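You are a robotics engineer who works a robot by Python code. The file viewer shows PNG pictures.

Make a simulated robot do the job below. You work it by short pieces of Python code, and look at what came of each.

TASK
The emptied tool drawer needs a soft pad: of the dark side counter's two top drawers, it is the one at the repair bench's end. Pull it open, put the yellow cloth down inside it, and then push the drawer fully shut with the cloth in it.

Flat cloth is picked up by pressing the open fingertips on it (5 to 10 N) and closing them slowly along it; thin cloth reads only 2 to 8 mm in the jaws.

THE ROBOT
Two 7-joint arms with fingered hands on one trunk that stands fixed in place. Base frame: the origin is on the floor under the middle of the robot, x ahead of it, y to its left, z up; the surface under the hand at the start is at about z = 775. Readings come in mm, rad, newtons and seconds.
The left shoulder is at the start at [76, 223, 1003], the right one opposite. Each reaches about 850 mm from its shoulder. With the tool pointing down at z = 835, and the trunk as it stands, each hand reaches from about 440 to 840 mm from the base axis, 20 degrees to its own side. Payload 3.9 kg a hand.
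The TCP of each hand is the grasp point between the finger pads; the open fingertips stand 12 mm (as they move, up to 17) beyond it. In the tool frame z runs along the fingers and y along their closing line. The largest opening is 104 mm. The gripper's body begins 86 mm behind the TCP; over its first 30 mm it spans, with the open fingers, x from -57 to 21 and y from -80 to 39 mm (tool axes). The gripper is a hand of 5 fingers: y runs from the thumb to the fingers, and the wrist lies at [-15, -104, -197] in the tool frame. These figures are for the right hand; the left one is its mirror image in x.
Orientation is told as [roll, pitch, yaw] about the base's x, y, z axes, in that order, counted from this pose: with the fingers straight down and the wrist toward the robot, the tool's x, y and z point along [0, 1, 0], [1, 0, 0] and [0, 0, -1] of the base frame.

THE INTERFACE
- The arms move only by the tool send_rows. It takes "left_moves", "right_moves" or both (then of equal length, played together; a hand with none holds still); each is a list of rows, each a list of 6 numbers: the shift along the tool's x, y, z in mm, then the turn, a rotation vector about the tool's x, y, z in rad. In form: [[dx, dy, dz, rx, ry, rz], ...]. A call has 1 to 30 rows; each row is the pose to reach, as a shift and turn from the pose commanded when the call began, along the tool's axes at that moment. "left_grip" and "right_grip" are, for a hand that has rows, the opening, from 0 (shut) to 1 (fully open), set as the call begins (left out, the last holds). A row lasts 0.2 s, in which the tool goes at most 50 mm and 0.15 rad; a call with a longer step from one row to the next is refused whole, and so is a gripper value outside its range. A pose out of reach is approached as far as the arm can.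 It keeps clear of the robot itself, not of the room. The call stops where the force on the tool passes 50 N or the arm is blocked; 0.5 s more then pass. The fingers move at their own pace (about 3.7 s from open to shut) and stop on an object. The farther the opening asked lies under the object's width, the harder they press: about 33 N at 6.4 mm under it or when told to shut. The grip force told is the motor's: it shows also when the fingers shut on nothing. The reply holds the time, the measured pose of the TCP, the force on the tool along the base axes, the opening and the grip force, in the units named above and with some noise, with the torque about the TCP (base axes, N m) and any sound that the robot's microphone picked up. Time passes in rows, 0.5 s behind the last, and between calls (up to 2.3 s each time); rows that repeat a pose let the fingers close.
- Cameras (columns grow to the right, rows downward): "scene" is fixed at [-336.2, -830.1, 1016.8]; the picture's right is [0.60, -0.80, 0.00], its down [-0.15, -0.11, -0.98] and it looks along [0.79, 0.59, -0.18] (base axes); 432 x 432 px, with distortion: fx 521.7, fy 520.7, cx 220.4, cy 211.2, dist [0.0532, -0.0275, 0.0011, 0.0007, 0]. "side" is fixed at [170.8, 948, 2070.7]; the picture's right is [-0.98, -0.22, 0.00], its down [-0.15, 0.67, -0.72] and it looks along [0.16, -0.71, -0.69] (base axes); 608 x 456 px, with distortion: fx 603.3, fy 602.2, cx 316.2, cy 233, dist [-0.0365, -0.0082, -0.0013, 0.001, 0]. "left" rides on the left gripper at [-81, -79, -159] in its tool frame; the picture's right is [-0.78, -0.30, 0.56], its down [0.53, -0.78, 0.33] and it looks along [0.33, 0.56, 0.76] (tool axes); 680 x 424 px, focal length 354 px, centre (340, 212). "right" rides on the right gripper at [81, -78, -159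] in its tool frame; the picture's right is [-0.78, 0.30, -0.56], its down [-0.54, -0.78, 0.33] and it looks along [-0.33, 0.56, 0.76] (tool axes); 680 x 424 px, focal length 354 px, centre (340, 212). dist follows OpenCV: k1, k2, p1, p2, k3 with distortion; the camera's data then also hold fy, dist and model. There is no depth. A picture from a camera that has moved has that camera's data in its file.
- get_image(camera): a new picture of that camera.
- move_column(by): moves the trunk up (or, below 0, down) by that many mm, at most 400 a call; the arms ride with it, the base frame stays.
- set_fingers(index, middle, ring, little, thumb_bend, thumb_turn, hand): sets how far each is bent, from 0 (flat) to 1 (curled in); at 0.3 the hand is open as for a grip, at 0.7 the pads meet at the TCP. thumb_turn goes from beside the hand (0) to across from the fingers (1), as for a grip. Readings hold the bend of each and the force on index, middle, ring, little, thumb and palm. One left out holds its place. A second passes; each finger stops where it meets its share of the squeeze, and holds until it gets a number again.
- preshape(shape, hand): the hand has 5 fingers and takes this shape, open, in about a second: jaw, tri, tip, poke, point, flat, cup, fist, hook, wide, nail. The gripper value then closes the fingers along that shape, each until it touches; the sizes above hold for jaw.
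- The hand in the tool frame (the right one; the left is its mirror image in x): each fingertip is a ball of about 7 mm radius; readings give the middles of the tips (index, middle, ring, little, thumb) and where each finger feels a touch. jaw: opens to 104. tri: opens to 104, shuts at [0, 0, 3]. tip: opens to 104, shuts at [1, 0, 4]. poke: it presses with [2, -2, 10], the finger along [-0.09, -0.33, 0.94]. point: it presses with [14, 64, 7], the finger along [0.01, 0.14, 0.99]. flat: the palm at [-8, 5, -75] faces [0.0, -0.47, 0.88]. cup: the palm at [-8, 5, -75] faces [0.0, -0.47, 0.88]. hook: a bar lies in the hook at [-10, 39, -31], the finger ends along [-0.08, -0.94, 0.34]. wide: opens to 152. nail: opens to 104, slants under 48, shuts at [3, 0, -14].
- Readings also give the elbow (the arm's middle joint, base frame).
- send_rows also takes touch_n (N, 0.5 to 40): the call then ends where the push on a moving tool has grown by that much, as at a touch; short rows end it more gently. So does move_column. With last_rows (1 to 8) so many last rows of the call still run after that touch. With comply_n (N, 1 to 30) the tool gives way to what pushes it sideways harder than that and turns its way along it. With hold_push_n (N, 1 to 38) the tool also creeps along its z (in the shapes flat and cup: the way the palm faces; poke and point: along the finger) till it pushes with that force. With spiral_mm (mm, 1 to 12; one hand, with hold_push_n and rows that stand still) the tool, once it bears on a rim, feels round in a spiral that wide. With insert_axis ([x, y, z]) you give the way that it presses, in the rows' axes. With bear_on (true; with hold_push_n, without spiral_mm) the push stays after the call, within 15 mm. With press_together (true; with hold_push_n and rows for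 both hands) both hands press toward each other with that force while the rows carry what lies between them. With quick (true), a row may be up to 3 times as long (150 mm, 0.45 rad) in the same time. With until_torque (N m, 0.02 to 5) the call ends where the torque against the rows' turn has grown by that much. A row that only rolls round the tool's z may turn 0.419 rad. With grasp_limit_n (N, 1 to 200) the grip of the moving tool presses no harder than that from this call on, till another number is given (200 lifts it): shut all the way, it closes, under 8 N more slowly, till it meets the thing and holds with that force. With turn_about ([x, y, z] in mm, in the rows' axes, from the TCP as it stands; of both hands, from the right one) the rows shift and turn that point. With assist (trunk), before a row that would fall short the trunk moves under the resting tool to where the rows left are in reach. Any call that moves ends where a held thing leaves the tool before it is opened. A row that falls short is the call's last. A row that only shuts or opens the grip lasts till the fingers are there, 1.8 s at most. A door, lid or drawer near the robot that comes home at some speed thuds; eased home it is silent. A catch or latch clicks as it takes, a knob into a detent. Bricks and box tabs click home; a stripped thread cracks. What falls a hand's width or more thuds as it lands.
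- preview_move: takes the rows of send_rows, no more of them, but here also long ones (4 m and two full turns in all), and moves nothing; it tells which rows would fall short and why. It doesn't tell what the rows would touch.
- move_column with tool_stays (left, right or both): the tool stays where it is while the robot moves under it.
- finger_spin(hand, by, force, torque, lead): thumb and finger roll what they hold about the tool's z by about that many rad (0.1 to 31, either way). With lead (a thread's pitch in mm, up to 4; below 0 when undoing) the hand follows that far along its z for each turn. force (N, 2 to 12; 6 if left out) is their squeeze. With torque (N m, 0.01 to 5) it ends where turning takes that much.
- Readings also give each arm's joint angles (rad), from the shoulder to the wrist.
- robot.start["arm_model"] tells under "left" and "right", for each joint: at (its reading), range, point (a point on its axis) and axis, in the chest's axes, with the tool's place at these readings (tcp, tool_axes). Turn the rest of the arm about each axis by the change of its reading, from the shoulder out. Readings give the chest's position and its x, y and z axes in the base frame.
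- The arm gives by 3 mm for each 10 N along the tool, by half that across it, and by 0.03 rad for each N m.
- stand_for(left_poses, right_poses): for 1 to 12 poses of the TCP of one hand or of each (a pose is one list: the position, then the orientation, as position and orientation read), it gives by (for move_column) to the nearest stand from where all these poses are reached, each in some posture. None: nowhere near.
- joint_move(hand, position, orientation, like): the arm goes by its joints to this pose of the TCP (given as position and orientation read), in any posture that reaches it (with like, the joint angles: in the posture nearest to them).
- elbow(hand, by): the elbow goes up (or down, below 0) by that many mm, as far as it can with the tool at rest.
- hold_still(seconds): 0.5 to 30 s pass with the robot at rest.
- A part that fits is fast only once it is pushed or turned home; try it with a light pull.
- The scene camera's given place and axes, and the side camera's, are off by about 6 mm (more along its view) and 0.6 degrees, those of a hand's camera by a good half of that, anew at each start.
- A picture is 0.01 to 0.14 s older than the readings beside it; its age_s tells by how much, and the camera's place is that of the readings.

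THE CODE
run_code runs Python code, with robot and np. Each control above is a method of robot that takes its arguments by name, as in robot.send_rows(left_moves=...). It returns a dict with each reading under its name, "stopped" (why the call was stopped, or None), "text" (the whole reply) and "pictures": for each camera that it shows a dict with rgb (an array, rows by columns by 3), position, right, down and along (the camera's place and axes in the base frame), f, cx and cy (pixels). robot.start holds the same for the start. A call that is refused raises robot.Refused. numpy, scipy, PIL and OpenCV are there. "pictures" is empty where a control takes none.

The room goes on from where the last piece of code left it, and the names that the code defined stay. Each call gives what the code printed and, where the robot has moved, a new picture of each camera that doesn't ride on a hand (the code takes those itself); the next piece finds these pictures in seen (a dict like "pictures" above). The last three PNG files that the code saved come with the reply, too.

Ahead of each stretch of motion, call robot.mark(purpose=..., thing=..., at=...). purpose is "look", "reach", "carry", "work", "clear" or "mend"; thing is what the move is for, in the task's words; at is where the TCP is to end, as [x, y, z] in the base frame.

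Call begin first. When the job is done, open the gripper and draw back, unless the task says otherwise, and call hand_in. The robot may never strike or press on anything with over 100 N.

Request:
begin()

```text
The code runs in /workdir/runs/start0.
time_s: 0.0
left_position: [545.2, -46.5, 958.2]
left_orientation: [0.001, 0.002, 0.0]
left_contact_force: [-0.1, 0.0, 0.2]
left_ft_torque: [0.02, -0.03, -0.01]
left_finger_gap: 103.7
left_gripper_force: 0.2
left_shape: jaw
left_bend: [0.3, 0.3, 0.3, 0.3, 0.3, 0.97]
left_finger forces: [0.0, 0.1, 0.1, 0.0, 0.0, 0.0]
left_fingertips: [[-6.4, 57.8, 3.0], [10.8, 59.0, 4.3], [28.2, 59.8, -0.5], [43.4, 56.4, -19.2], [-0.3, -59.0, 2.5]]
left_joint angles: [1.716, 0.035, -0.955, 1.597, 0.752, -2.011, 1.126]
left_elbow: [404.3, 219.9, 984.5]
right_position: [297.8, -456.9, 1046.6]
right_orientation: [0.0, 0.002, -0.001]
right_contact_force: [-0.1, -0.1, 1.0]
right_ft_torque: [0.01, -0.01, 0.0]
right_finger_gap: 103.6
right_gripper_force: 0.0
right_shape: jaw
right_bend: [0.3, 0.3, 0.3, 0.3, 0.3, 0.97]
right_finger forces: [0.0, 0.0, 0.0, 0.1, 0.0, 0.0]
right_fingertips: [[5.2, 57.5, 3.8], [-11.0, 59.1, 3.7], [-27.9, 59.0, 0.2], [-42.9, 56.7, -19.1], [0.7, -58.6, 2.3]]
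right_joint angles: [1.196, 2.33, -0.483, 2.04, 2.211, -1.227, 0.044]
right_elbow: [-93.6, -468.9, 1143.3]
trunk travel left (down, up): [-134.0, 257.0]
chest position: [38.7, -2.2, 1011.7]
chest axes: [[0.9723, 0.0005, -0.2338], [0.0, 1.0, 0.0021], [0.2338, -0.002, 0.9723]]
at 0 s; pictures: scene, side
```

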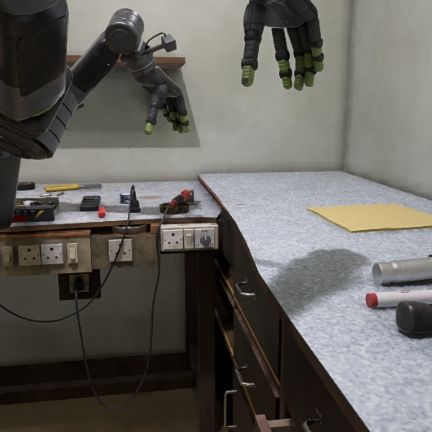

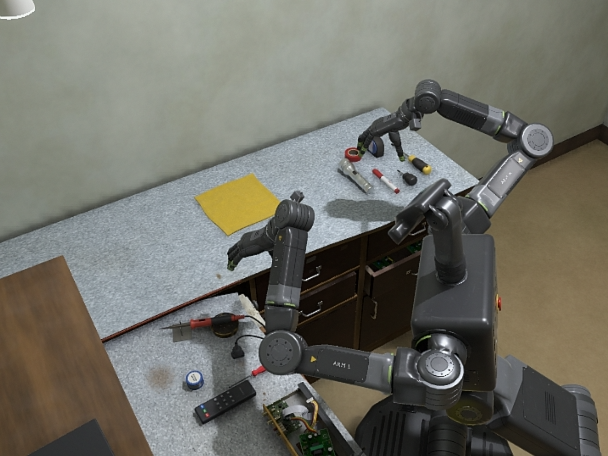

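```python
from PIL import Image
import cv2, json
print(robot.start.keys())
print(robot.start['arm_model'])
P={}
for c in ['scene','side','left','right']:
    r=robot.get_image(camera=c)
    p=r['pictures'][c]; P[c]=p
    print(c,{k:v for k,v in p.items() if k!='rgb'})
def save(p,name,box=None,s=2):
    im=Image.fromarray(p['rgb'] if isinstance(p,dict) else p)
    if box: im=im.crop(box)
    im=im.resize((int(im.width*s),int(im.height*s)),Image.LANCZOS); im.save(name)
save(P['scene'],'scene.png',s=2.5);save(P['side'],'side.png',s=2.5);
save(P['left'],'left.png',s=2);save(P['right'],'right.png',s=2)
```

```text
dict_keys(['stopped', 'text', 'time_s', 'left_position', 'left_orientation', 'left_contact_force', 'left_ft_torque', 'left_finger_gap', 'left_gripper_force', 'left_shape', 'left_bend', 'left_finger forces', 'left_fingertips', 'left_joint angles', 'left_elbow', 'right_position', 'right_orientation', 'right_contact_force', 'right_ft_torque', 'right_finger_gap', 'right_gripper_force', 'right_shape', 'right_bend', 'right_finger forces', 'right_fingertips', 'right_joint angles', 'right_elbow', 'trunk travel left (down, up)', 'chest position', 'chest axes', 'pictures', 'arm_model'])
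{'left': {'at': [1.71548, 0.03456, -0.95522, 1.59628, 0.75311, -2.01027, 1.12661], 'range': [[-1.15192, 2.96706], [-0.40143, 2.56563], [-2.56563, 2.56563], [0.03491, 2.51327], [-2.86234, 2.86234], [-2.00713, 2.00713], [-3.00197, 3.00197]], 'point': [[38.9, 155.6, 0.1], [39.0, 225.2, 0.0], [136.2, 228.5, 14.2], [361.8, 220.1, 59.0], [373.7, 141.5, 117.7], [356.9, -26.2, 235.5], [399.3, -26.3, 200.6]], 'axis': [[-0.0005, -1.0, 0.002], [-0.1451, 0.0021, 0.9894], [-0.9888, -0.0344, -0.145], [0.1379, -0.5788, -0.8037], [0.0815, 0.8154, -0.5732], [-0.5744, -0.4315, -0.6956], [-0.7718, 0.0024, 0.6359]], 'slides': [False, False, False, False, False, False, False], 'tcp': [504.5, -41.8, 68.2], 'tool_axes': [[0.0006, 1.0, -0.003], [0.9723, 0.0001, 0.2337], [0.2337, -0.0031, -0.9723]]}, 'right': {'at': [1.1952, 2.33054, -0.48311, 2.03977, 2.21168, -1.22697, 0.04433], 'range': [[-1.15192, 2.96706], [-0.40143, 2.56563], [-2.56563, 2.56563], [0.03491, 2.51327], [-2.86234, 2.86234], [-2.00713, 2.00713], [-3.00197, 3.00197]], 'point': [[38.8, -151.4, 0.7], [38.8, -220.9, 0.9], [-24.3, -292.1, 25.8], [-158.6, -464.6, 97.9], [-81.2, -476.2, 158.3], [95.3, -467.4, 263.4], [137.7, -467.5, 228.5]], 'axis': [[-0.0005, -1.0, 0.002], [-0.3659, -0.0017, -0.9307], [-0.6413, -0.7242, 0.2534], [-0.4273, 0.6114, 0.666], [0.8583, 0.0429, 0.5113], [0.0278, -0.9989, 0.0371], [0.7717, -0.0021, -0.636]], 'slides': [False, False, False, False, False, False, False], 'tcp': [242.9, -453.0, 96.0], 'tool_axes': [[0.0004, 1.0, -0.0029], [0.9723, 0.0003, 0.2336], [0.2336, -0.0029, -0.9723]]}}
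scene {'position': array([-336.2, -830.1, 1016.8]), 'right': array([ 0.5957, -0.8032,  0.    ]), 'down': array([-0.1477, -0.1095, -0.9829]), 'along': array([ 0.7895,  0.5856, -0.1839]), 'f': 521.7, 'cx': 220.4, 'cy': 211.2, 'fy': 520.7, 'dist': array([ 0.0532, -0.0275,  0.0011,  0.0007,  0.    ]), 'model': 'radial', 'age_s': 0.108}
side {'position': array([ 170.8,  948. , 2070.7]), 'right': array([-0.9754, -0.2206,  0.    ]), 'down': array([-0.1522,  0.673 , -0.7239]), 'along': array([ 0.1597, -0.706 , -0.6899]), 'f': 603.3, 'cx': 316.2, 'cy': 233.0, 'fy': 602.2, 'dist': array([-0.0365, -0.0082, -0.0013,  0.001 ,  0.    ]), 'model': 'radial', 'age_s': 0.099}
left {'position': array([ 467. , -127.5, 1116.3]), 'right': array([-0.2977, -0.7745, -0.5581]), 'down': array([-0.7761,  0.5368, -0.3307]), 'along': array([ 0.5558,  0.3347, -0.7609]), 'f': 354.5, 'cx': 340.0, 'cy': 212.0, 'age_s': 0.12}
right {'position': array([ 220.5, -377.1, 1203.5]), 'right': array([ 0.297 , -0.7774,  0.5544]), 'down': array([-0.7773, -0.5341, -0.3325]), 'along': array([ 0.5546, -0.3323, -0.7629]), 'f': 354.5, 'cx': 340.0, 'cy': 212.0, 'age_s': 0.125}
at 0 s; pictures: side.png, left.png, right.png
```

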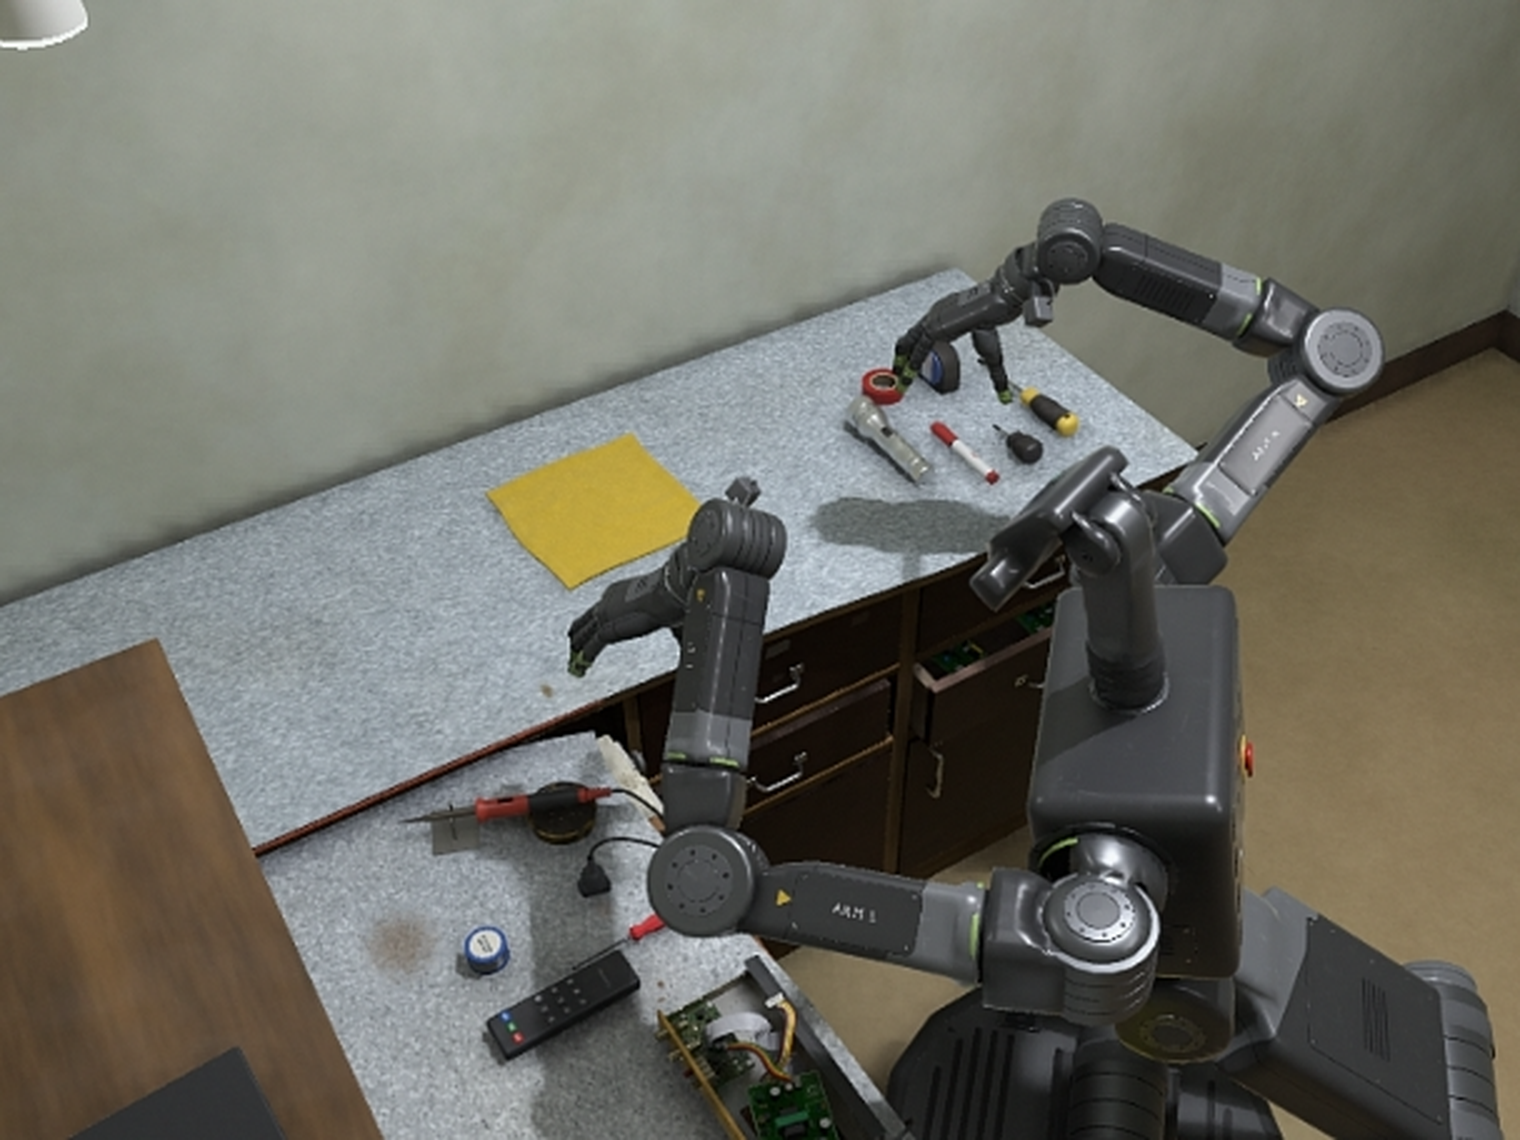

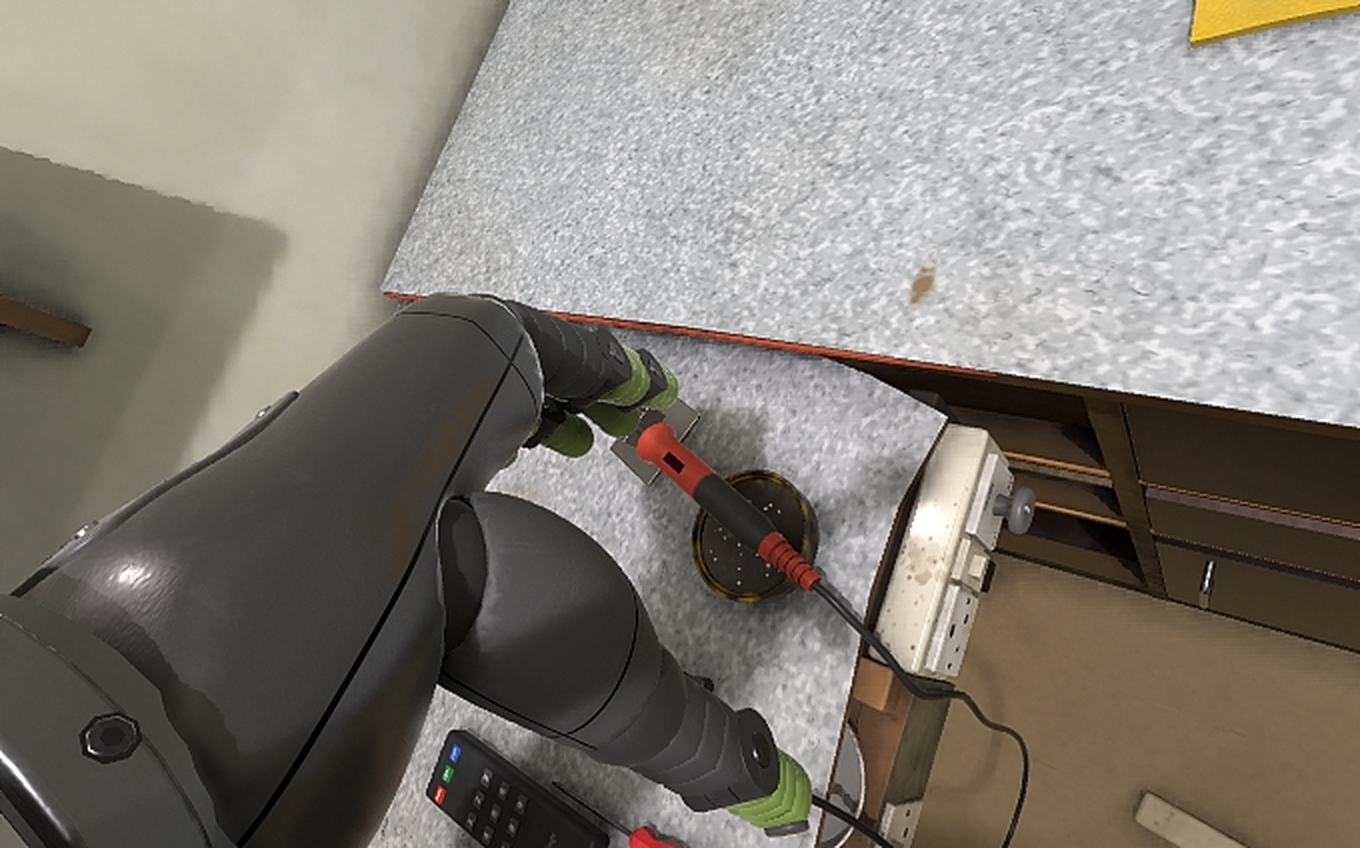

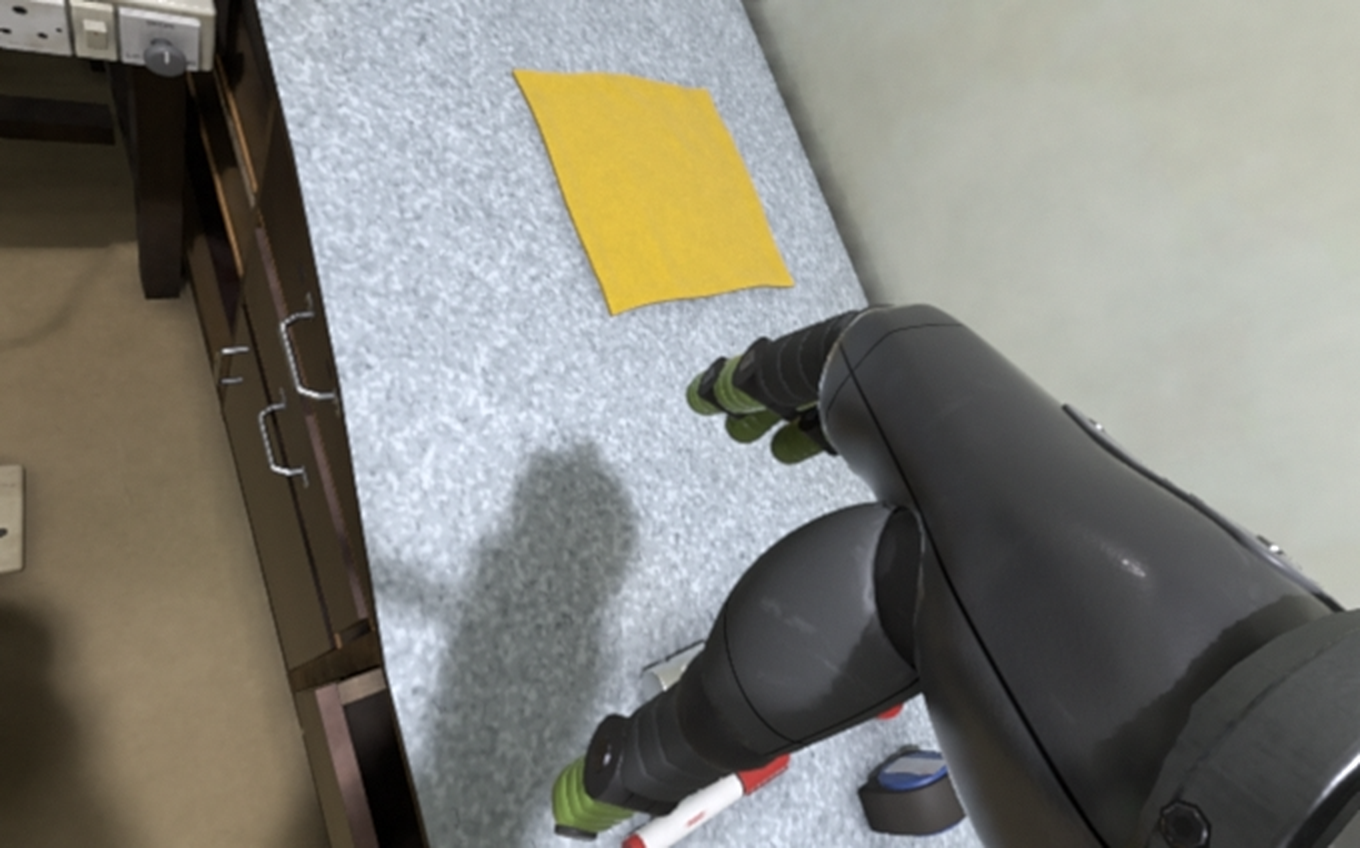

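View /workdir/runs/start0/scene.png

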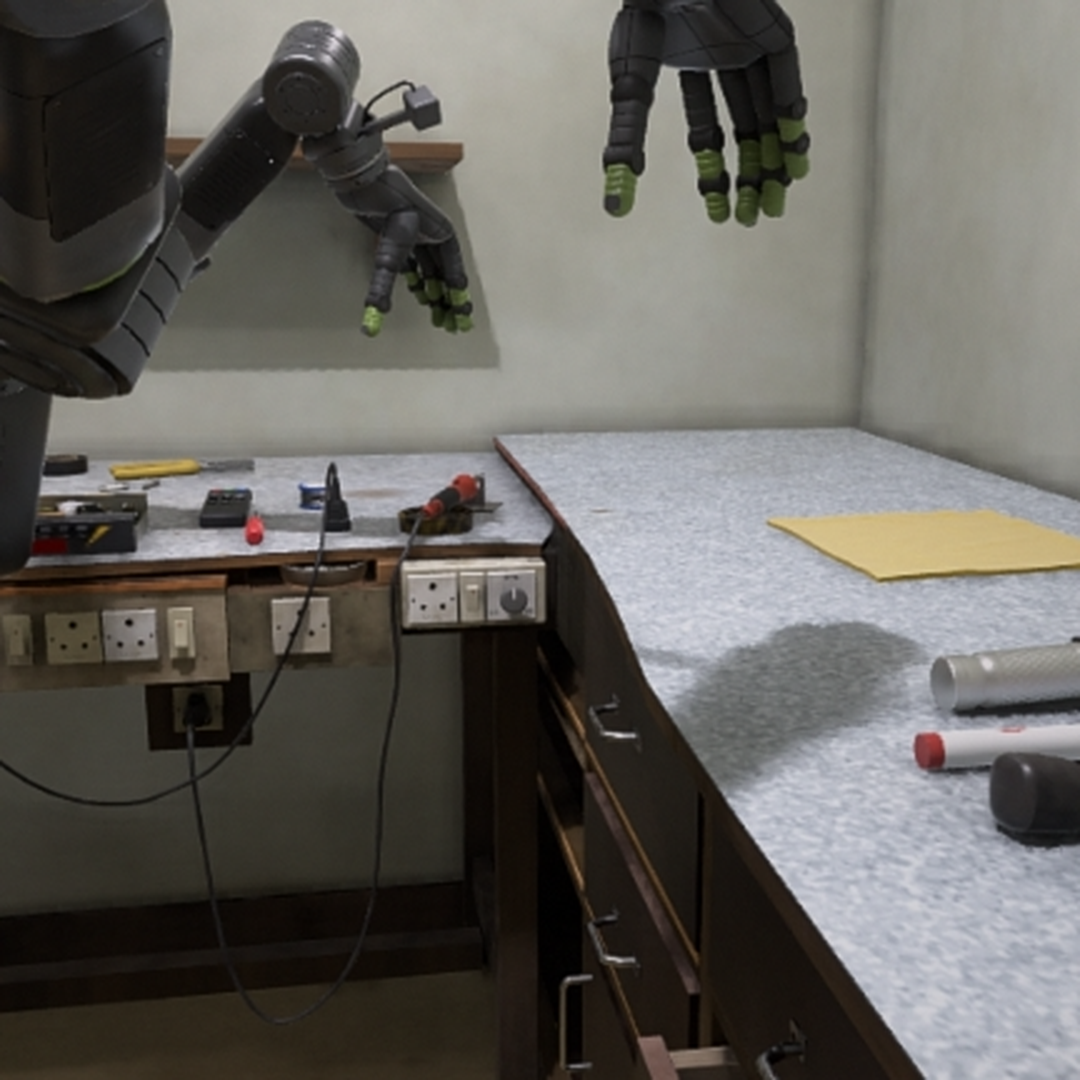

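```python
def avg(c,n=6):
    ims=[robot.get_image(camera=c)['pictures'][c] for i in range(n)]
    p=dict(ims[-1]); p['rgb']=np.mean([i['rgb'].astype(float) for i in ims],0).astype(np.uint8)
    for k in ['position','right','down','along']: p[k]=np.mean([i[k] for i in ims],0)
    return p
P0={c:avg(c) for c in P}
from PIL import ImageDraw
def crop(p,name,box,s=6,gam=0.6,grid=10,pts=None):
    a=(255*(p['rgb']/255.)**gam).astype(np.uint8)
    im=Image.fromarray(a).crop(box); im=im.resize((int(im.width*s),int(im.height*s)),Image.BICUBIC)
    d=ImageDraw.Draw(im)
    if grid:
        for x in range(-(-box[0]//grid)*grid,box[2],grid):
            X=(x-box[0]+.5)*s; d.line([X,0,X,8],fill=(0,255,255)); d.text((X+2,8),str(x),fill=(0,255,255))
        for y in range(-(-box[1]//grid)*grid,box[3],grid):
            Y=(y-box[1]+.5)*s; d.line([0,Y,8,Y],fill=(0,255,255)); d.text((10,Y-5),str(y),fill=(0,255,255))
    if pts is not None:
        for q in pts:
            u,v=proj(p,q); X=(u-box[0]+.5)*s;Y=(v-box[1]+.5)*s
            d.ellipse([X-3,Y-3,X+3,Y+3],outline=(255,0,255))
    im.save(name)
def K(p): return np.array([[p['f'],0,p['cx']],[0,p.get('fy',p['f']),p['cy']],[0,0,1.]])
def Rm(p): return np.array([p['right'],p['down'],p['along']])
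def ray(p,u,v):
    xy=cv2.undistortPoints(np.array([[[u,v]]],float),K(p),np.array(p.get('dist',np.zeros(5)),float))[0,0]
    d=Rm(p).T@np.array([xy[0],xy[1],1]); return np.array(p['position'],float),d/np.linalg.norm(d)
def proj(p,X):
    c=Rm(p)@(np.array(X,float)-p['position'])
    return cv2.projectPoints(c[None],np.zeros(3),np.zeros(3),K(p),np.array(p.get('dist',np.zeros(5)),float))[0][0,0]
def onz(p,u,v,z):
    o,d=ray(p,u,v); return o+d*(z-o[2])/d[2]
def tri(*obs):
    A=np.zeros((3,3));b=np.zeros(3);L=[]
    for p,u,v in obs:
        o,d=ray(p,u,v);M=np.eye(3)-np.outer(d,d);A+=M;b+=M@o;L.append((M,o))
    X=np.linalg.solve(A,b); return X.round(1),[round(float(np.linalg.norm(M@(X-o))),1) for M,o in L]
crop(P0['side'],'a.png',(230,210,430,370),6)
crop(P0['right'],'b.png',(80,70,240,270),6)
crop(P0['scene'],'c.png',(195,230,345,432),6)
```

```text
at 0 s; pictures: a.png, b.png, c.png
```

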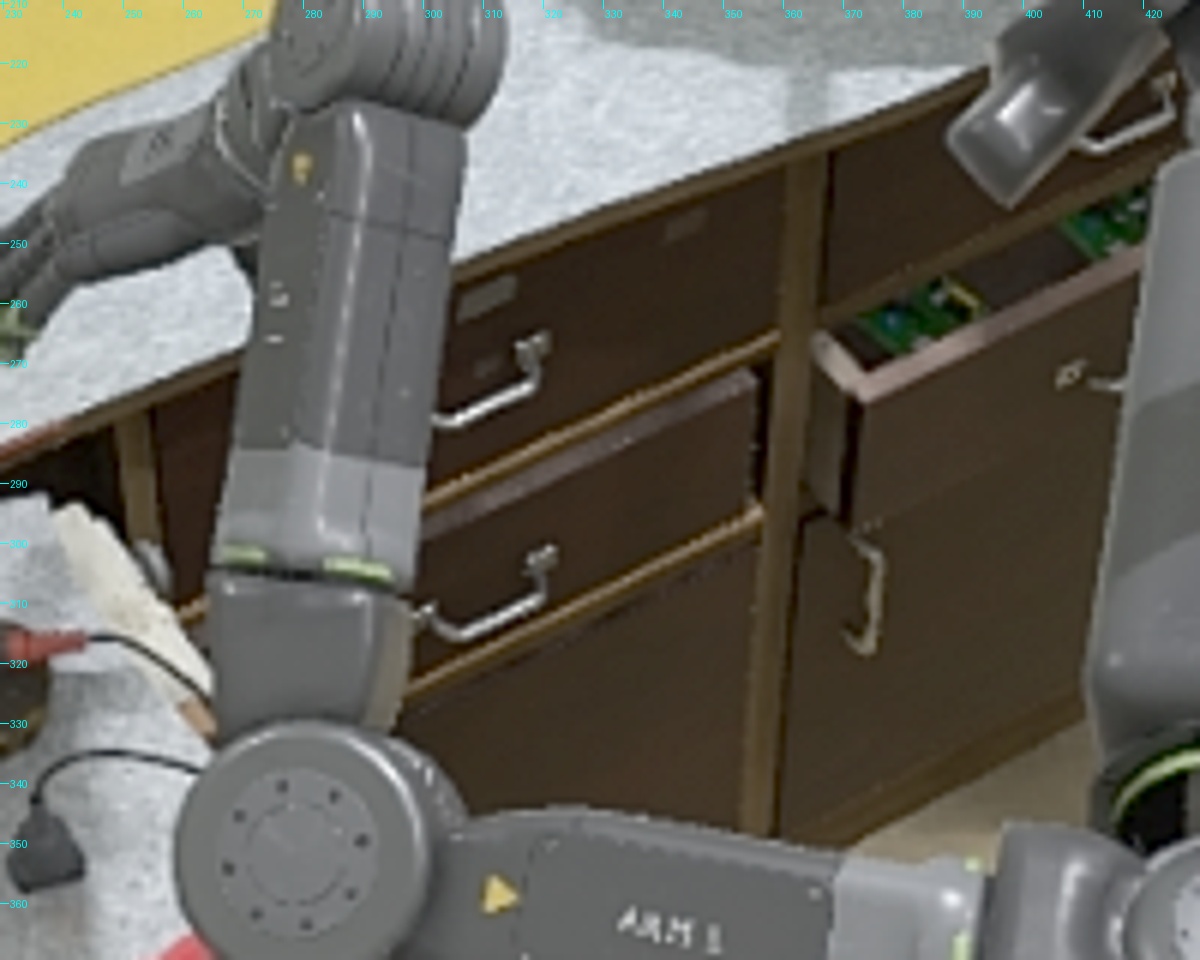

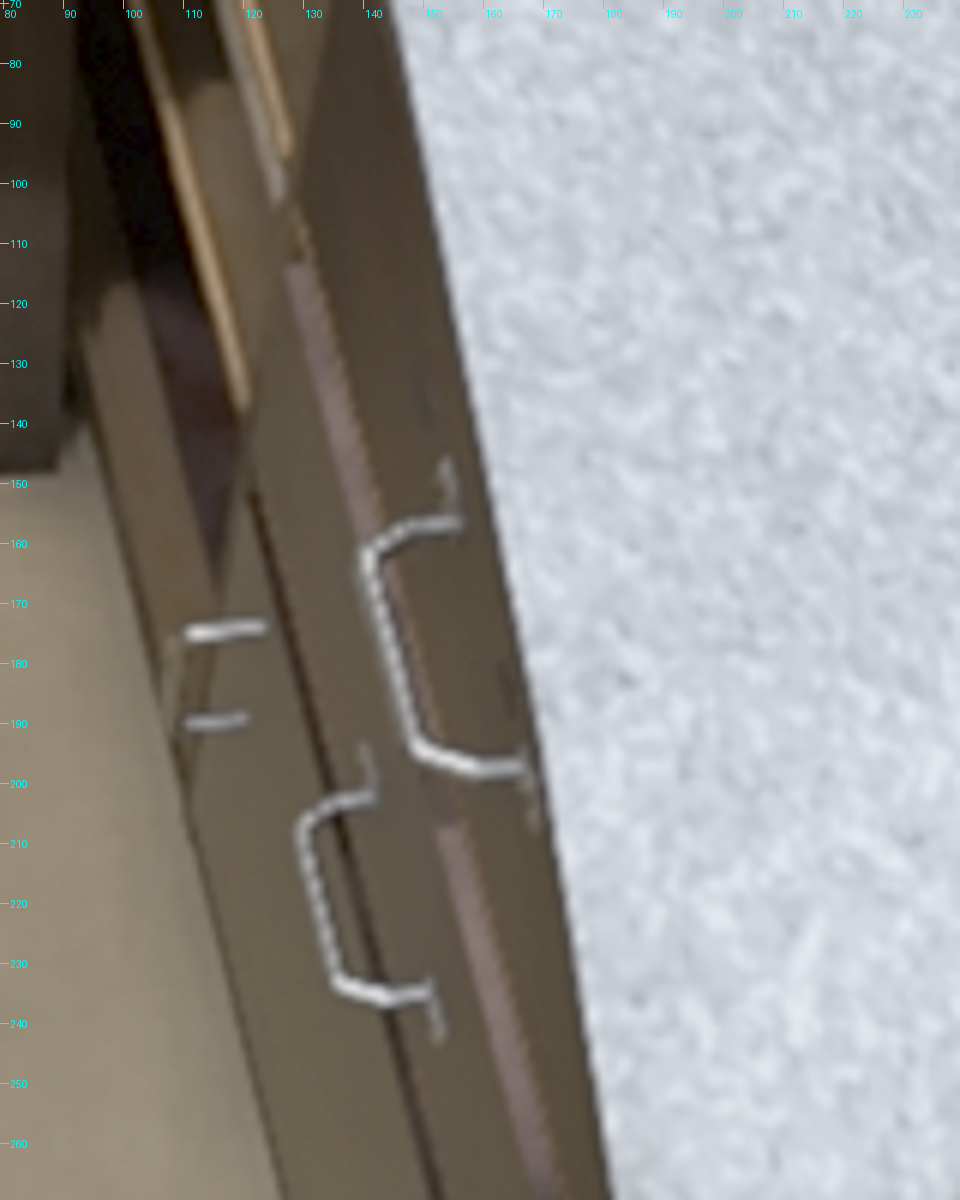

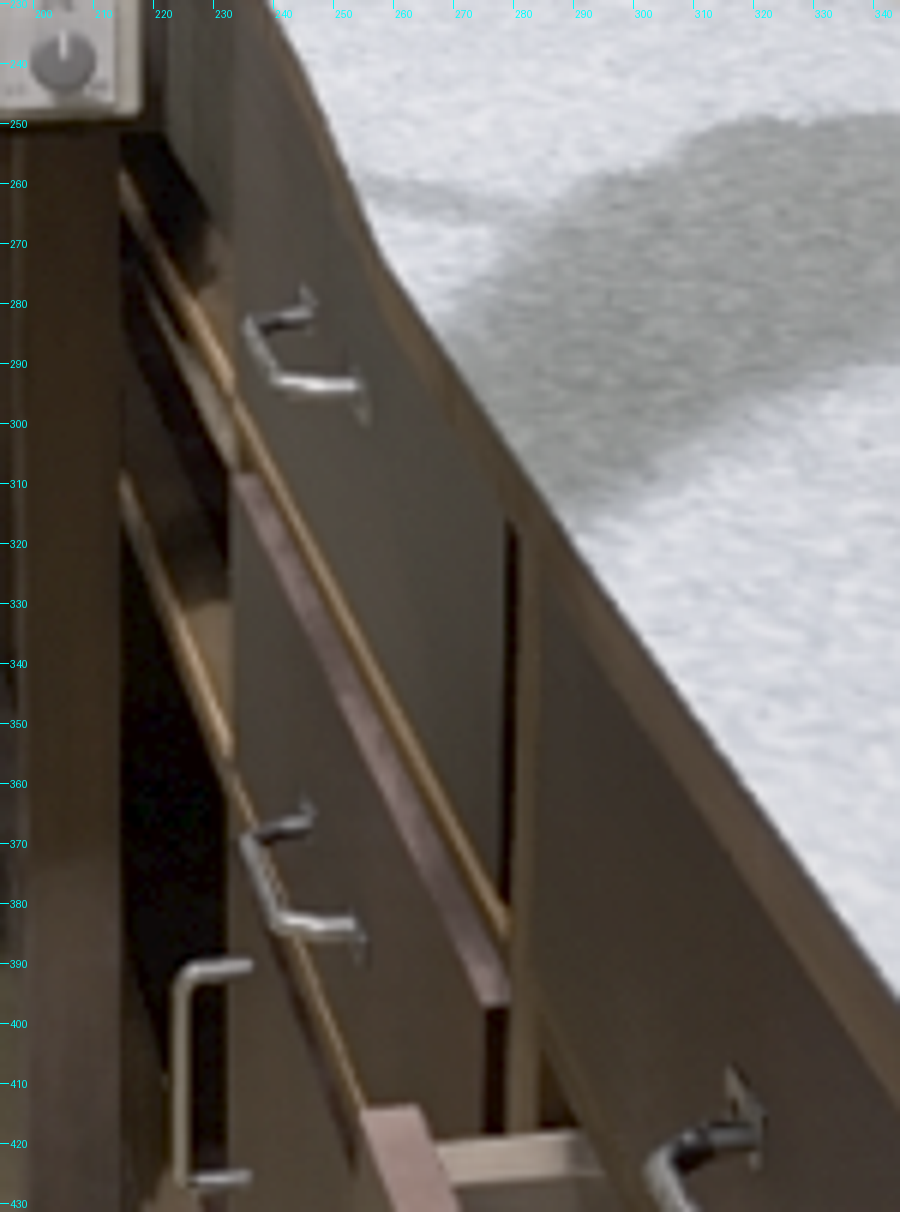

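```python
S,D,L,Rr=P0['scene'],P0['side'],P0['left'],P0['right']
print('near root',tri((S,254,293.7),(Rr,166.5,197),(D,317.5,268)))
print('near bar',tri((S,240.5,292.5),(Rr,149,194),(D,317,275)))
print('far bar',tri((S,236,283.5),(Rr,140.5,162),(D,304,280)))
print('far root',tri((S,246,281.5),(Rr,156,156.5)))
print('2 near root',tri((S,253.5,383.7),(Rr,151,234.7),(D,319,303)))
print('2 near bar',tri((S,240.5,382.5),(Rr,136,233),(D,318.5,309.5)))
print('2 far bar',tri((S,235.5,369.5),(Rr,129.7,207),(D,306,315.3)))
print('2 far root',tri((S,246,366),(Rr,141.5,202),(D,301,311.5)))
# cloth
print('cloth A',tri((S,767/2.5,522/2.5),(Rr,513/2,70/2),(D,571/2.5,589/2.5),(L,1190/2,45/2)))
print('cloth B',tri((S,877/2.5,579/2.5),(Rr,612/2,314/2)))
print('cloth C',tri((Rr,794/2,286/2),(D,632/2.5,433/2.5)))
print('cloth D',tri((S,992/2.5,510/2.5),(Rr,708/2,90/2),(D,486/2.5,492/2.5)))
print('stain',tri((S,600/2.5,511/2.5),(L,922/2,285/2),(D,547/2.5,690/2.5)))
print('knob',tri((S,513/2.5,600/2.5),(L,1025/2,512/2),(Rr,165/2,57/2)))
```

```text
near root (array([ 451.2, -330. ,  679. ]), [8.0, 11.0, 7.6])
near bar (array([ 445.1, -305.6,  675.5]), [10.7, 14.6, 9.9])
far bar (array([ 479.4, -271.7,  678.1]), [10.3, 13.4, 8.3])
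far root (array([ 481.6, -293.5,  695.6]), [6.4, 6.4])
2 near root (array([ 447.6, -334.5,  501.8]), [7.9, 11.6, 6.9])
2 near bar (array([ 441.2, -310.3,  497.8]), [9.6, 13.9, 8.5])
2 far bar (array([ 476.3, -275. ,  499.3]), [10.2, 13.9, 7.7])
2 far root (array([ 495.9, -285.9,  501.5]), [9.7, 13.8, 8.1])
cloth A (array([ 720.8, -297.3,  793.1]), [12.2, 13.8, 9.0, 4.7])
cloth B (array([ 555.9, -466.7,  805.2]), [1.8, 1.8])
cloth C (array([ 753.7, -627. ,  772.5]), [0.1, 0.1])
cloth D (array([ 888.1, -444.4,  796.4]), [11.8, 15.1, 8.9])
stain (array([ 693.1, -130.4,  795.2]), [6.8, 11.3, 9.0])
knob (array([ 575.9, -121.8,  730.4]), [9.7, 5.1, 11.7])
at 0 s; pictures: none, as the robot has not moved
```

```python
from scipy.spatial.transform import Rotation as Rot
R0=np.array([[0,1,0],[1,0,0],[0,0,-1.]]).T
def Rof(o): return Rot.from_euler('xyz',o).as_matrix()@R0
def oof(R): return Rot.from_matrix(R@R0.T).as_euler('xyz')
def tips(r,h): return np.array(r[h+'_position'])+np.array(r[h+'_fingertips'])@Rof(r[h+'_orientation']).T
rs=[robot.get_image(camera='scene') for i in range(8)]
TL=np.mean([tips(r,'left') for r in rs],0);TR=np.mean([tips(r,'right') for r in rs],0)
print(TL.round(1),TR.round(1))
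crop(S,'a.png',(135,50,335,145),7,gam=0.8,pts=list(TL)+list(TR))
crop(D,'b.png',(215,235,275,285),14,gam=0.8,pts=list(TL)+list(TR))
crop(D,'c.png',(345,120,425,175),14,gam=0.8,pts=list(TL)+list(TR))
for t in list(TL)+list(TR): print(proj(S,t).round(1),proj(D,t).round(1))
```

```text
Traceback (most recent call last):
  File "code4", line 8, in <module>
    TL=np.mean([tips(r,'left') for r in rs],0);TR=np.mean([tips(r,'right') for r in rs],0)
                ~~~~^^^^^^^^^^
  File "code4", line 6, in tips
    def tips(r,h): return np.array(r[h+'_position'])+np.array(r[h+'_fingertips'])@Rof(r[h+'_orientation']).T
                                   ~^^^^^^^^^^^^^^^
KeyError: 'left_position'
at 0 s; pictures: none, as the robot has not moved
```

```python
print(rs[0].keys(), rs[0]['text'])
r=robot.start
TL=tips(r,'left');TR=tips(r,'right')
print(TL.round(1),TR.round(1))
crop(S,'a.png',(135,50,335,145),7,gam=0.8,pts=list(TL)+list(TR))
crop(D,'b.png',(215,235,275,285),14,gam=0.8,pts=list(TL)+list(TR))
crop(D,'c.png',(345,120,425,175),14,gam=0.8,pts=list(TL)+list(TR))
for t in list(TL)+list(TR): print(proj(S,t).round(1),proj(D,t).round(1))
```

```text
dict_keys(['stopped', 'text', 'taken', 'pictures']) taken
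[[603.  -52.9 955.1]
 [604.2 -35.7 953.8]
 [605.  -18.3 958.6]
 [601.6  -3.1 977.3]
 [486.2 -46.8 955.8]] [[ 355.3 -451.8 1042.7]
 [ 356.9 -468.  1042.8]
 [ 356.8 -484.9 1046.3]
 [ 354.5 -499.9 1065.6]
 [ 239.2 -456.1 1044.4]]
[192.4 140.8] [237.9 259.5]
[187.1 141.1] [235.4 264.6]
[181.6 138.8] [232.8 268.1]
[175.7 130.7] [231.4 267.5]
[155.4 142.6] [281.3 268.4]
[294.6  95.5] [361.2 154.2]
[305.1  95.2] [361.6 150.9]
[315.9  92.4] [362.7 146.5]
[325.5  77.8] [364.7 138.2]
[253.6  91.6] [401.9 158.2]
at 0 s; pictures: a.png, b.png, c.png
```

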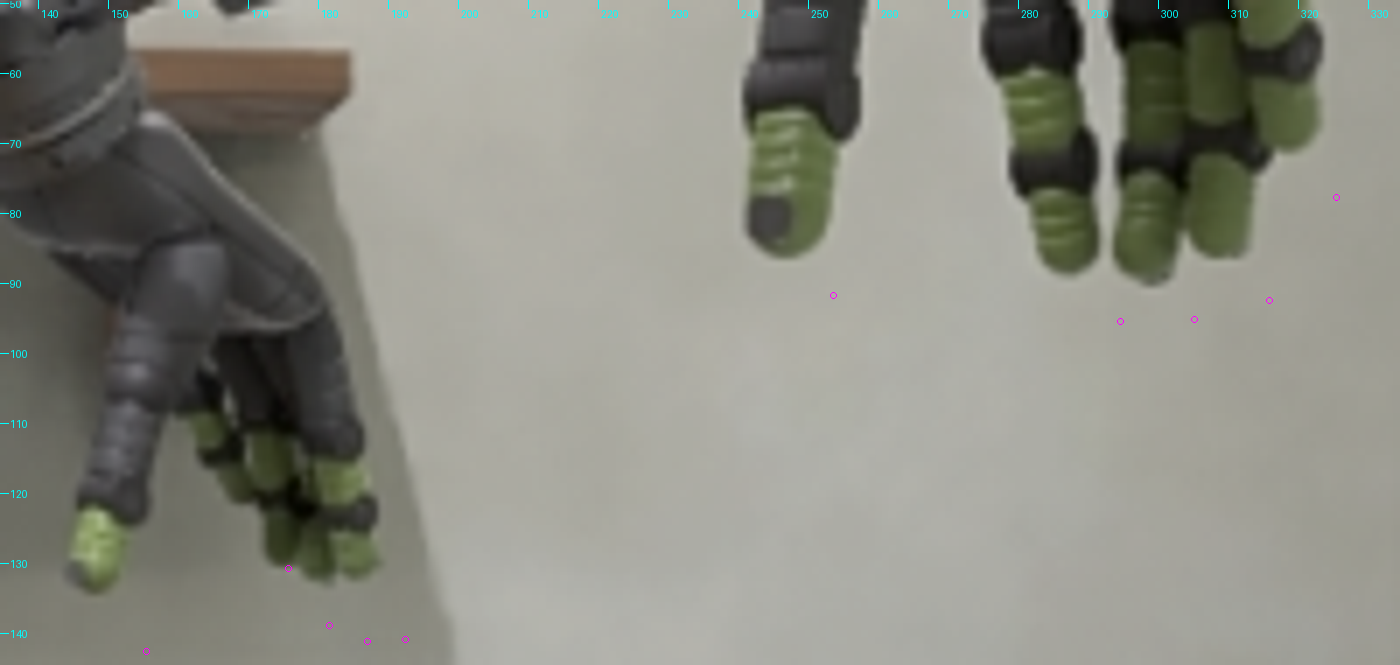

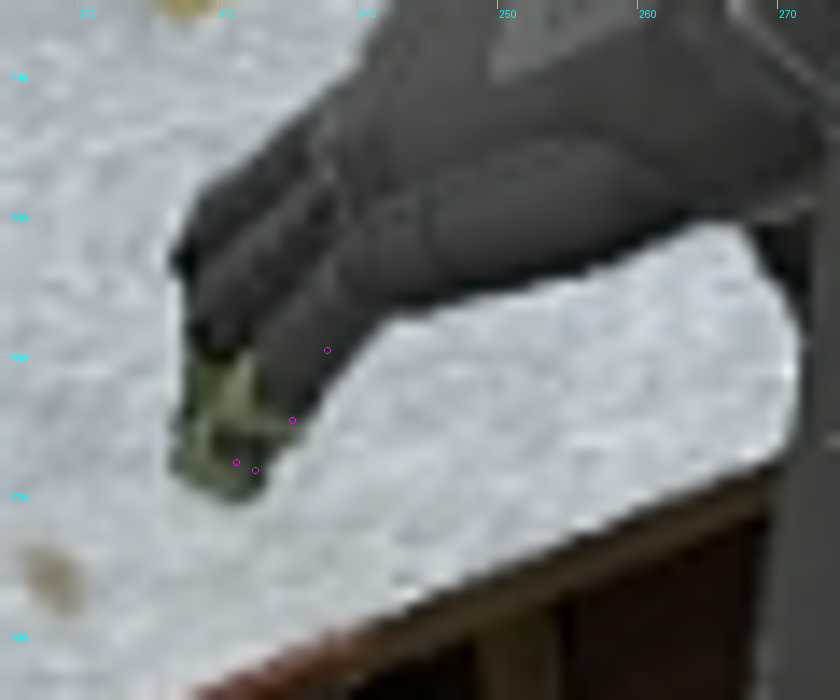

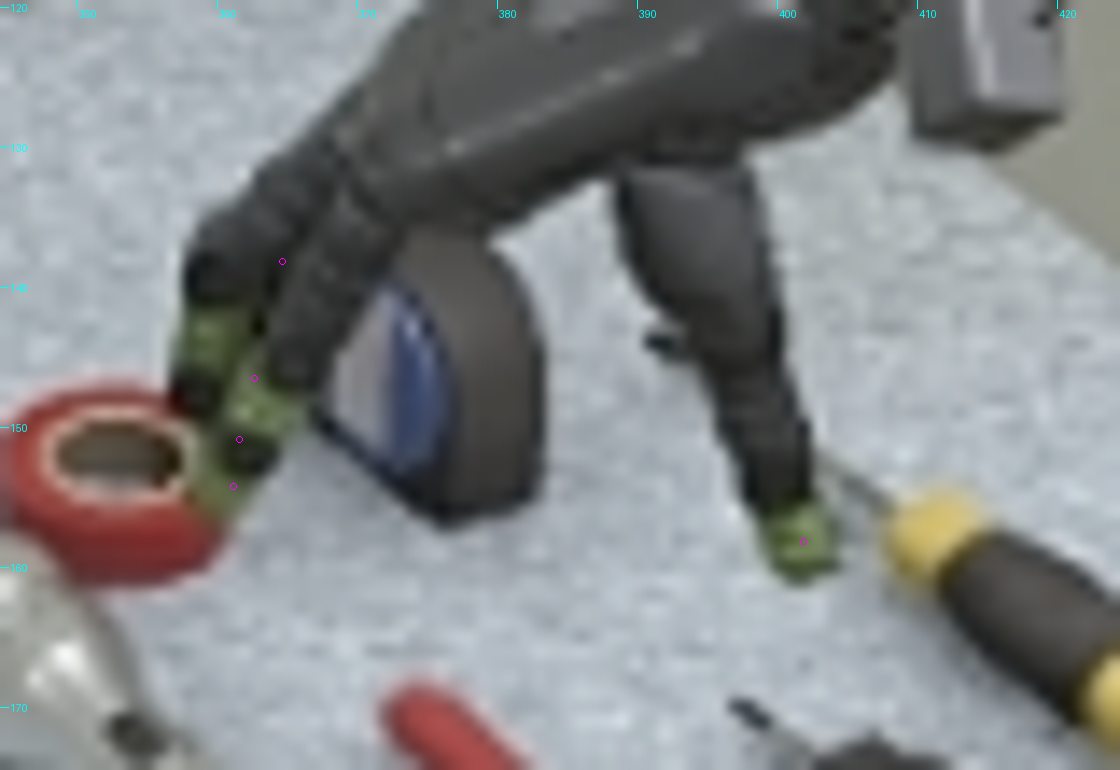

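```python
crop(Rr,'a.png',(260,160,440,424),4,gam=0.8,pts=list(TR))
crop(L,'b.png',(240,150,420,424),4,gam=0.8,pts=list(TL))
crop(L,'c.png',(420,160,680,360),5,gam=0.55)
for t in TR: print(proj(Rr,t).round(1))
for t in TL: print(proj(L,t).round(1))
```

```text
[354.2 193.8]
[374.2 205.7]
[396.8 218. ]
[434.6 223.7]
[292.4 392.8]
[326.8 192.7]
[307.3 206.7]
[282.8 217.6]
[246.1 225.1]
[387.4 392.8]
at 0 s; pictures: a.png, b.png, c.png
```

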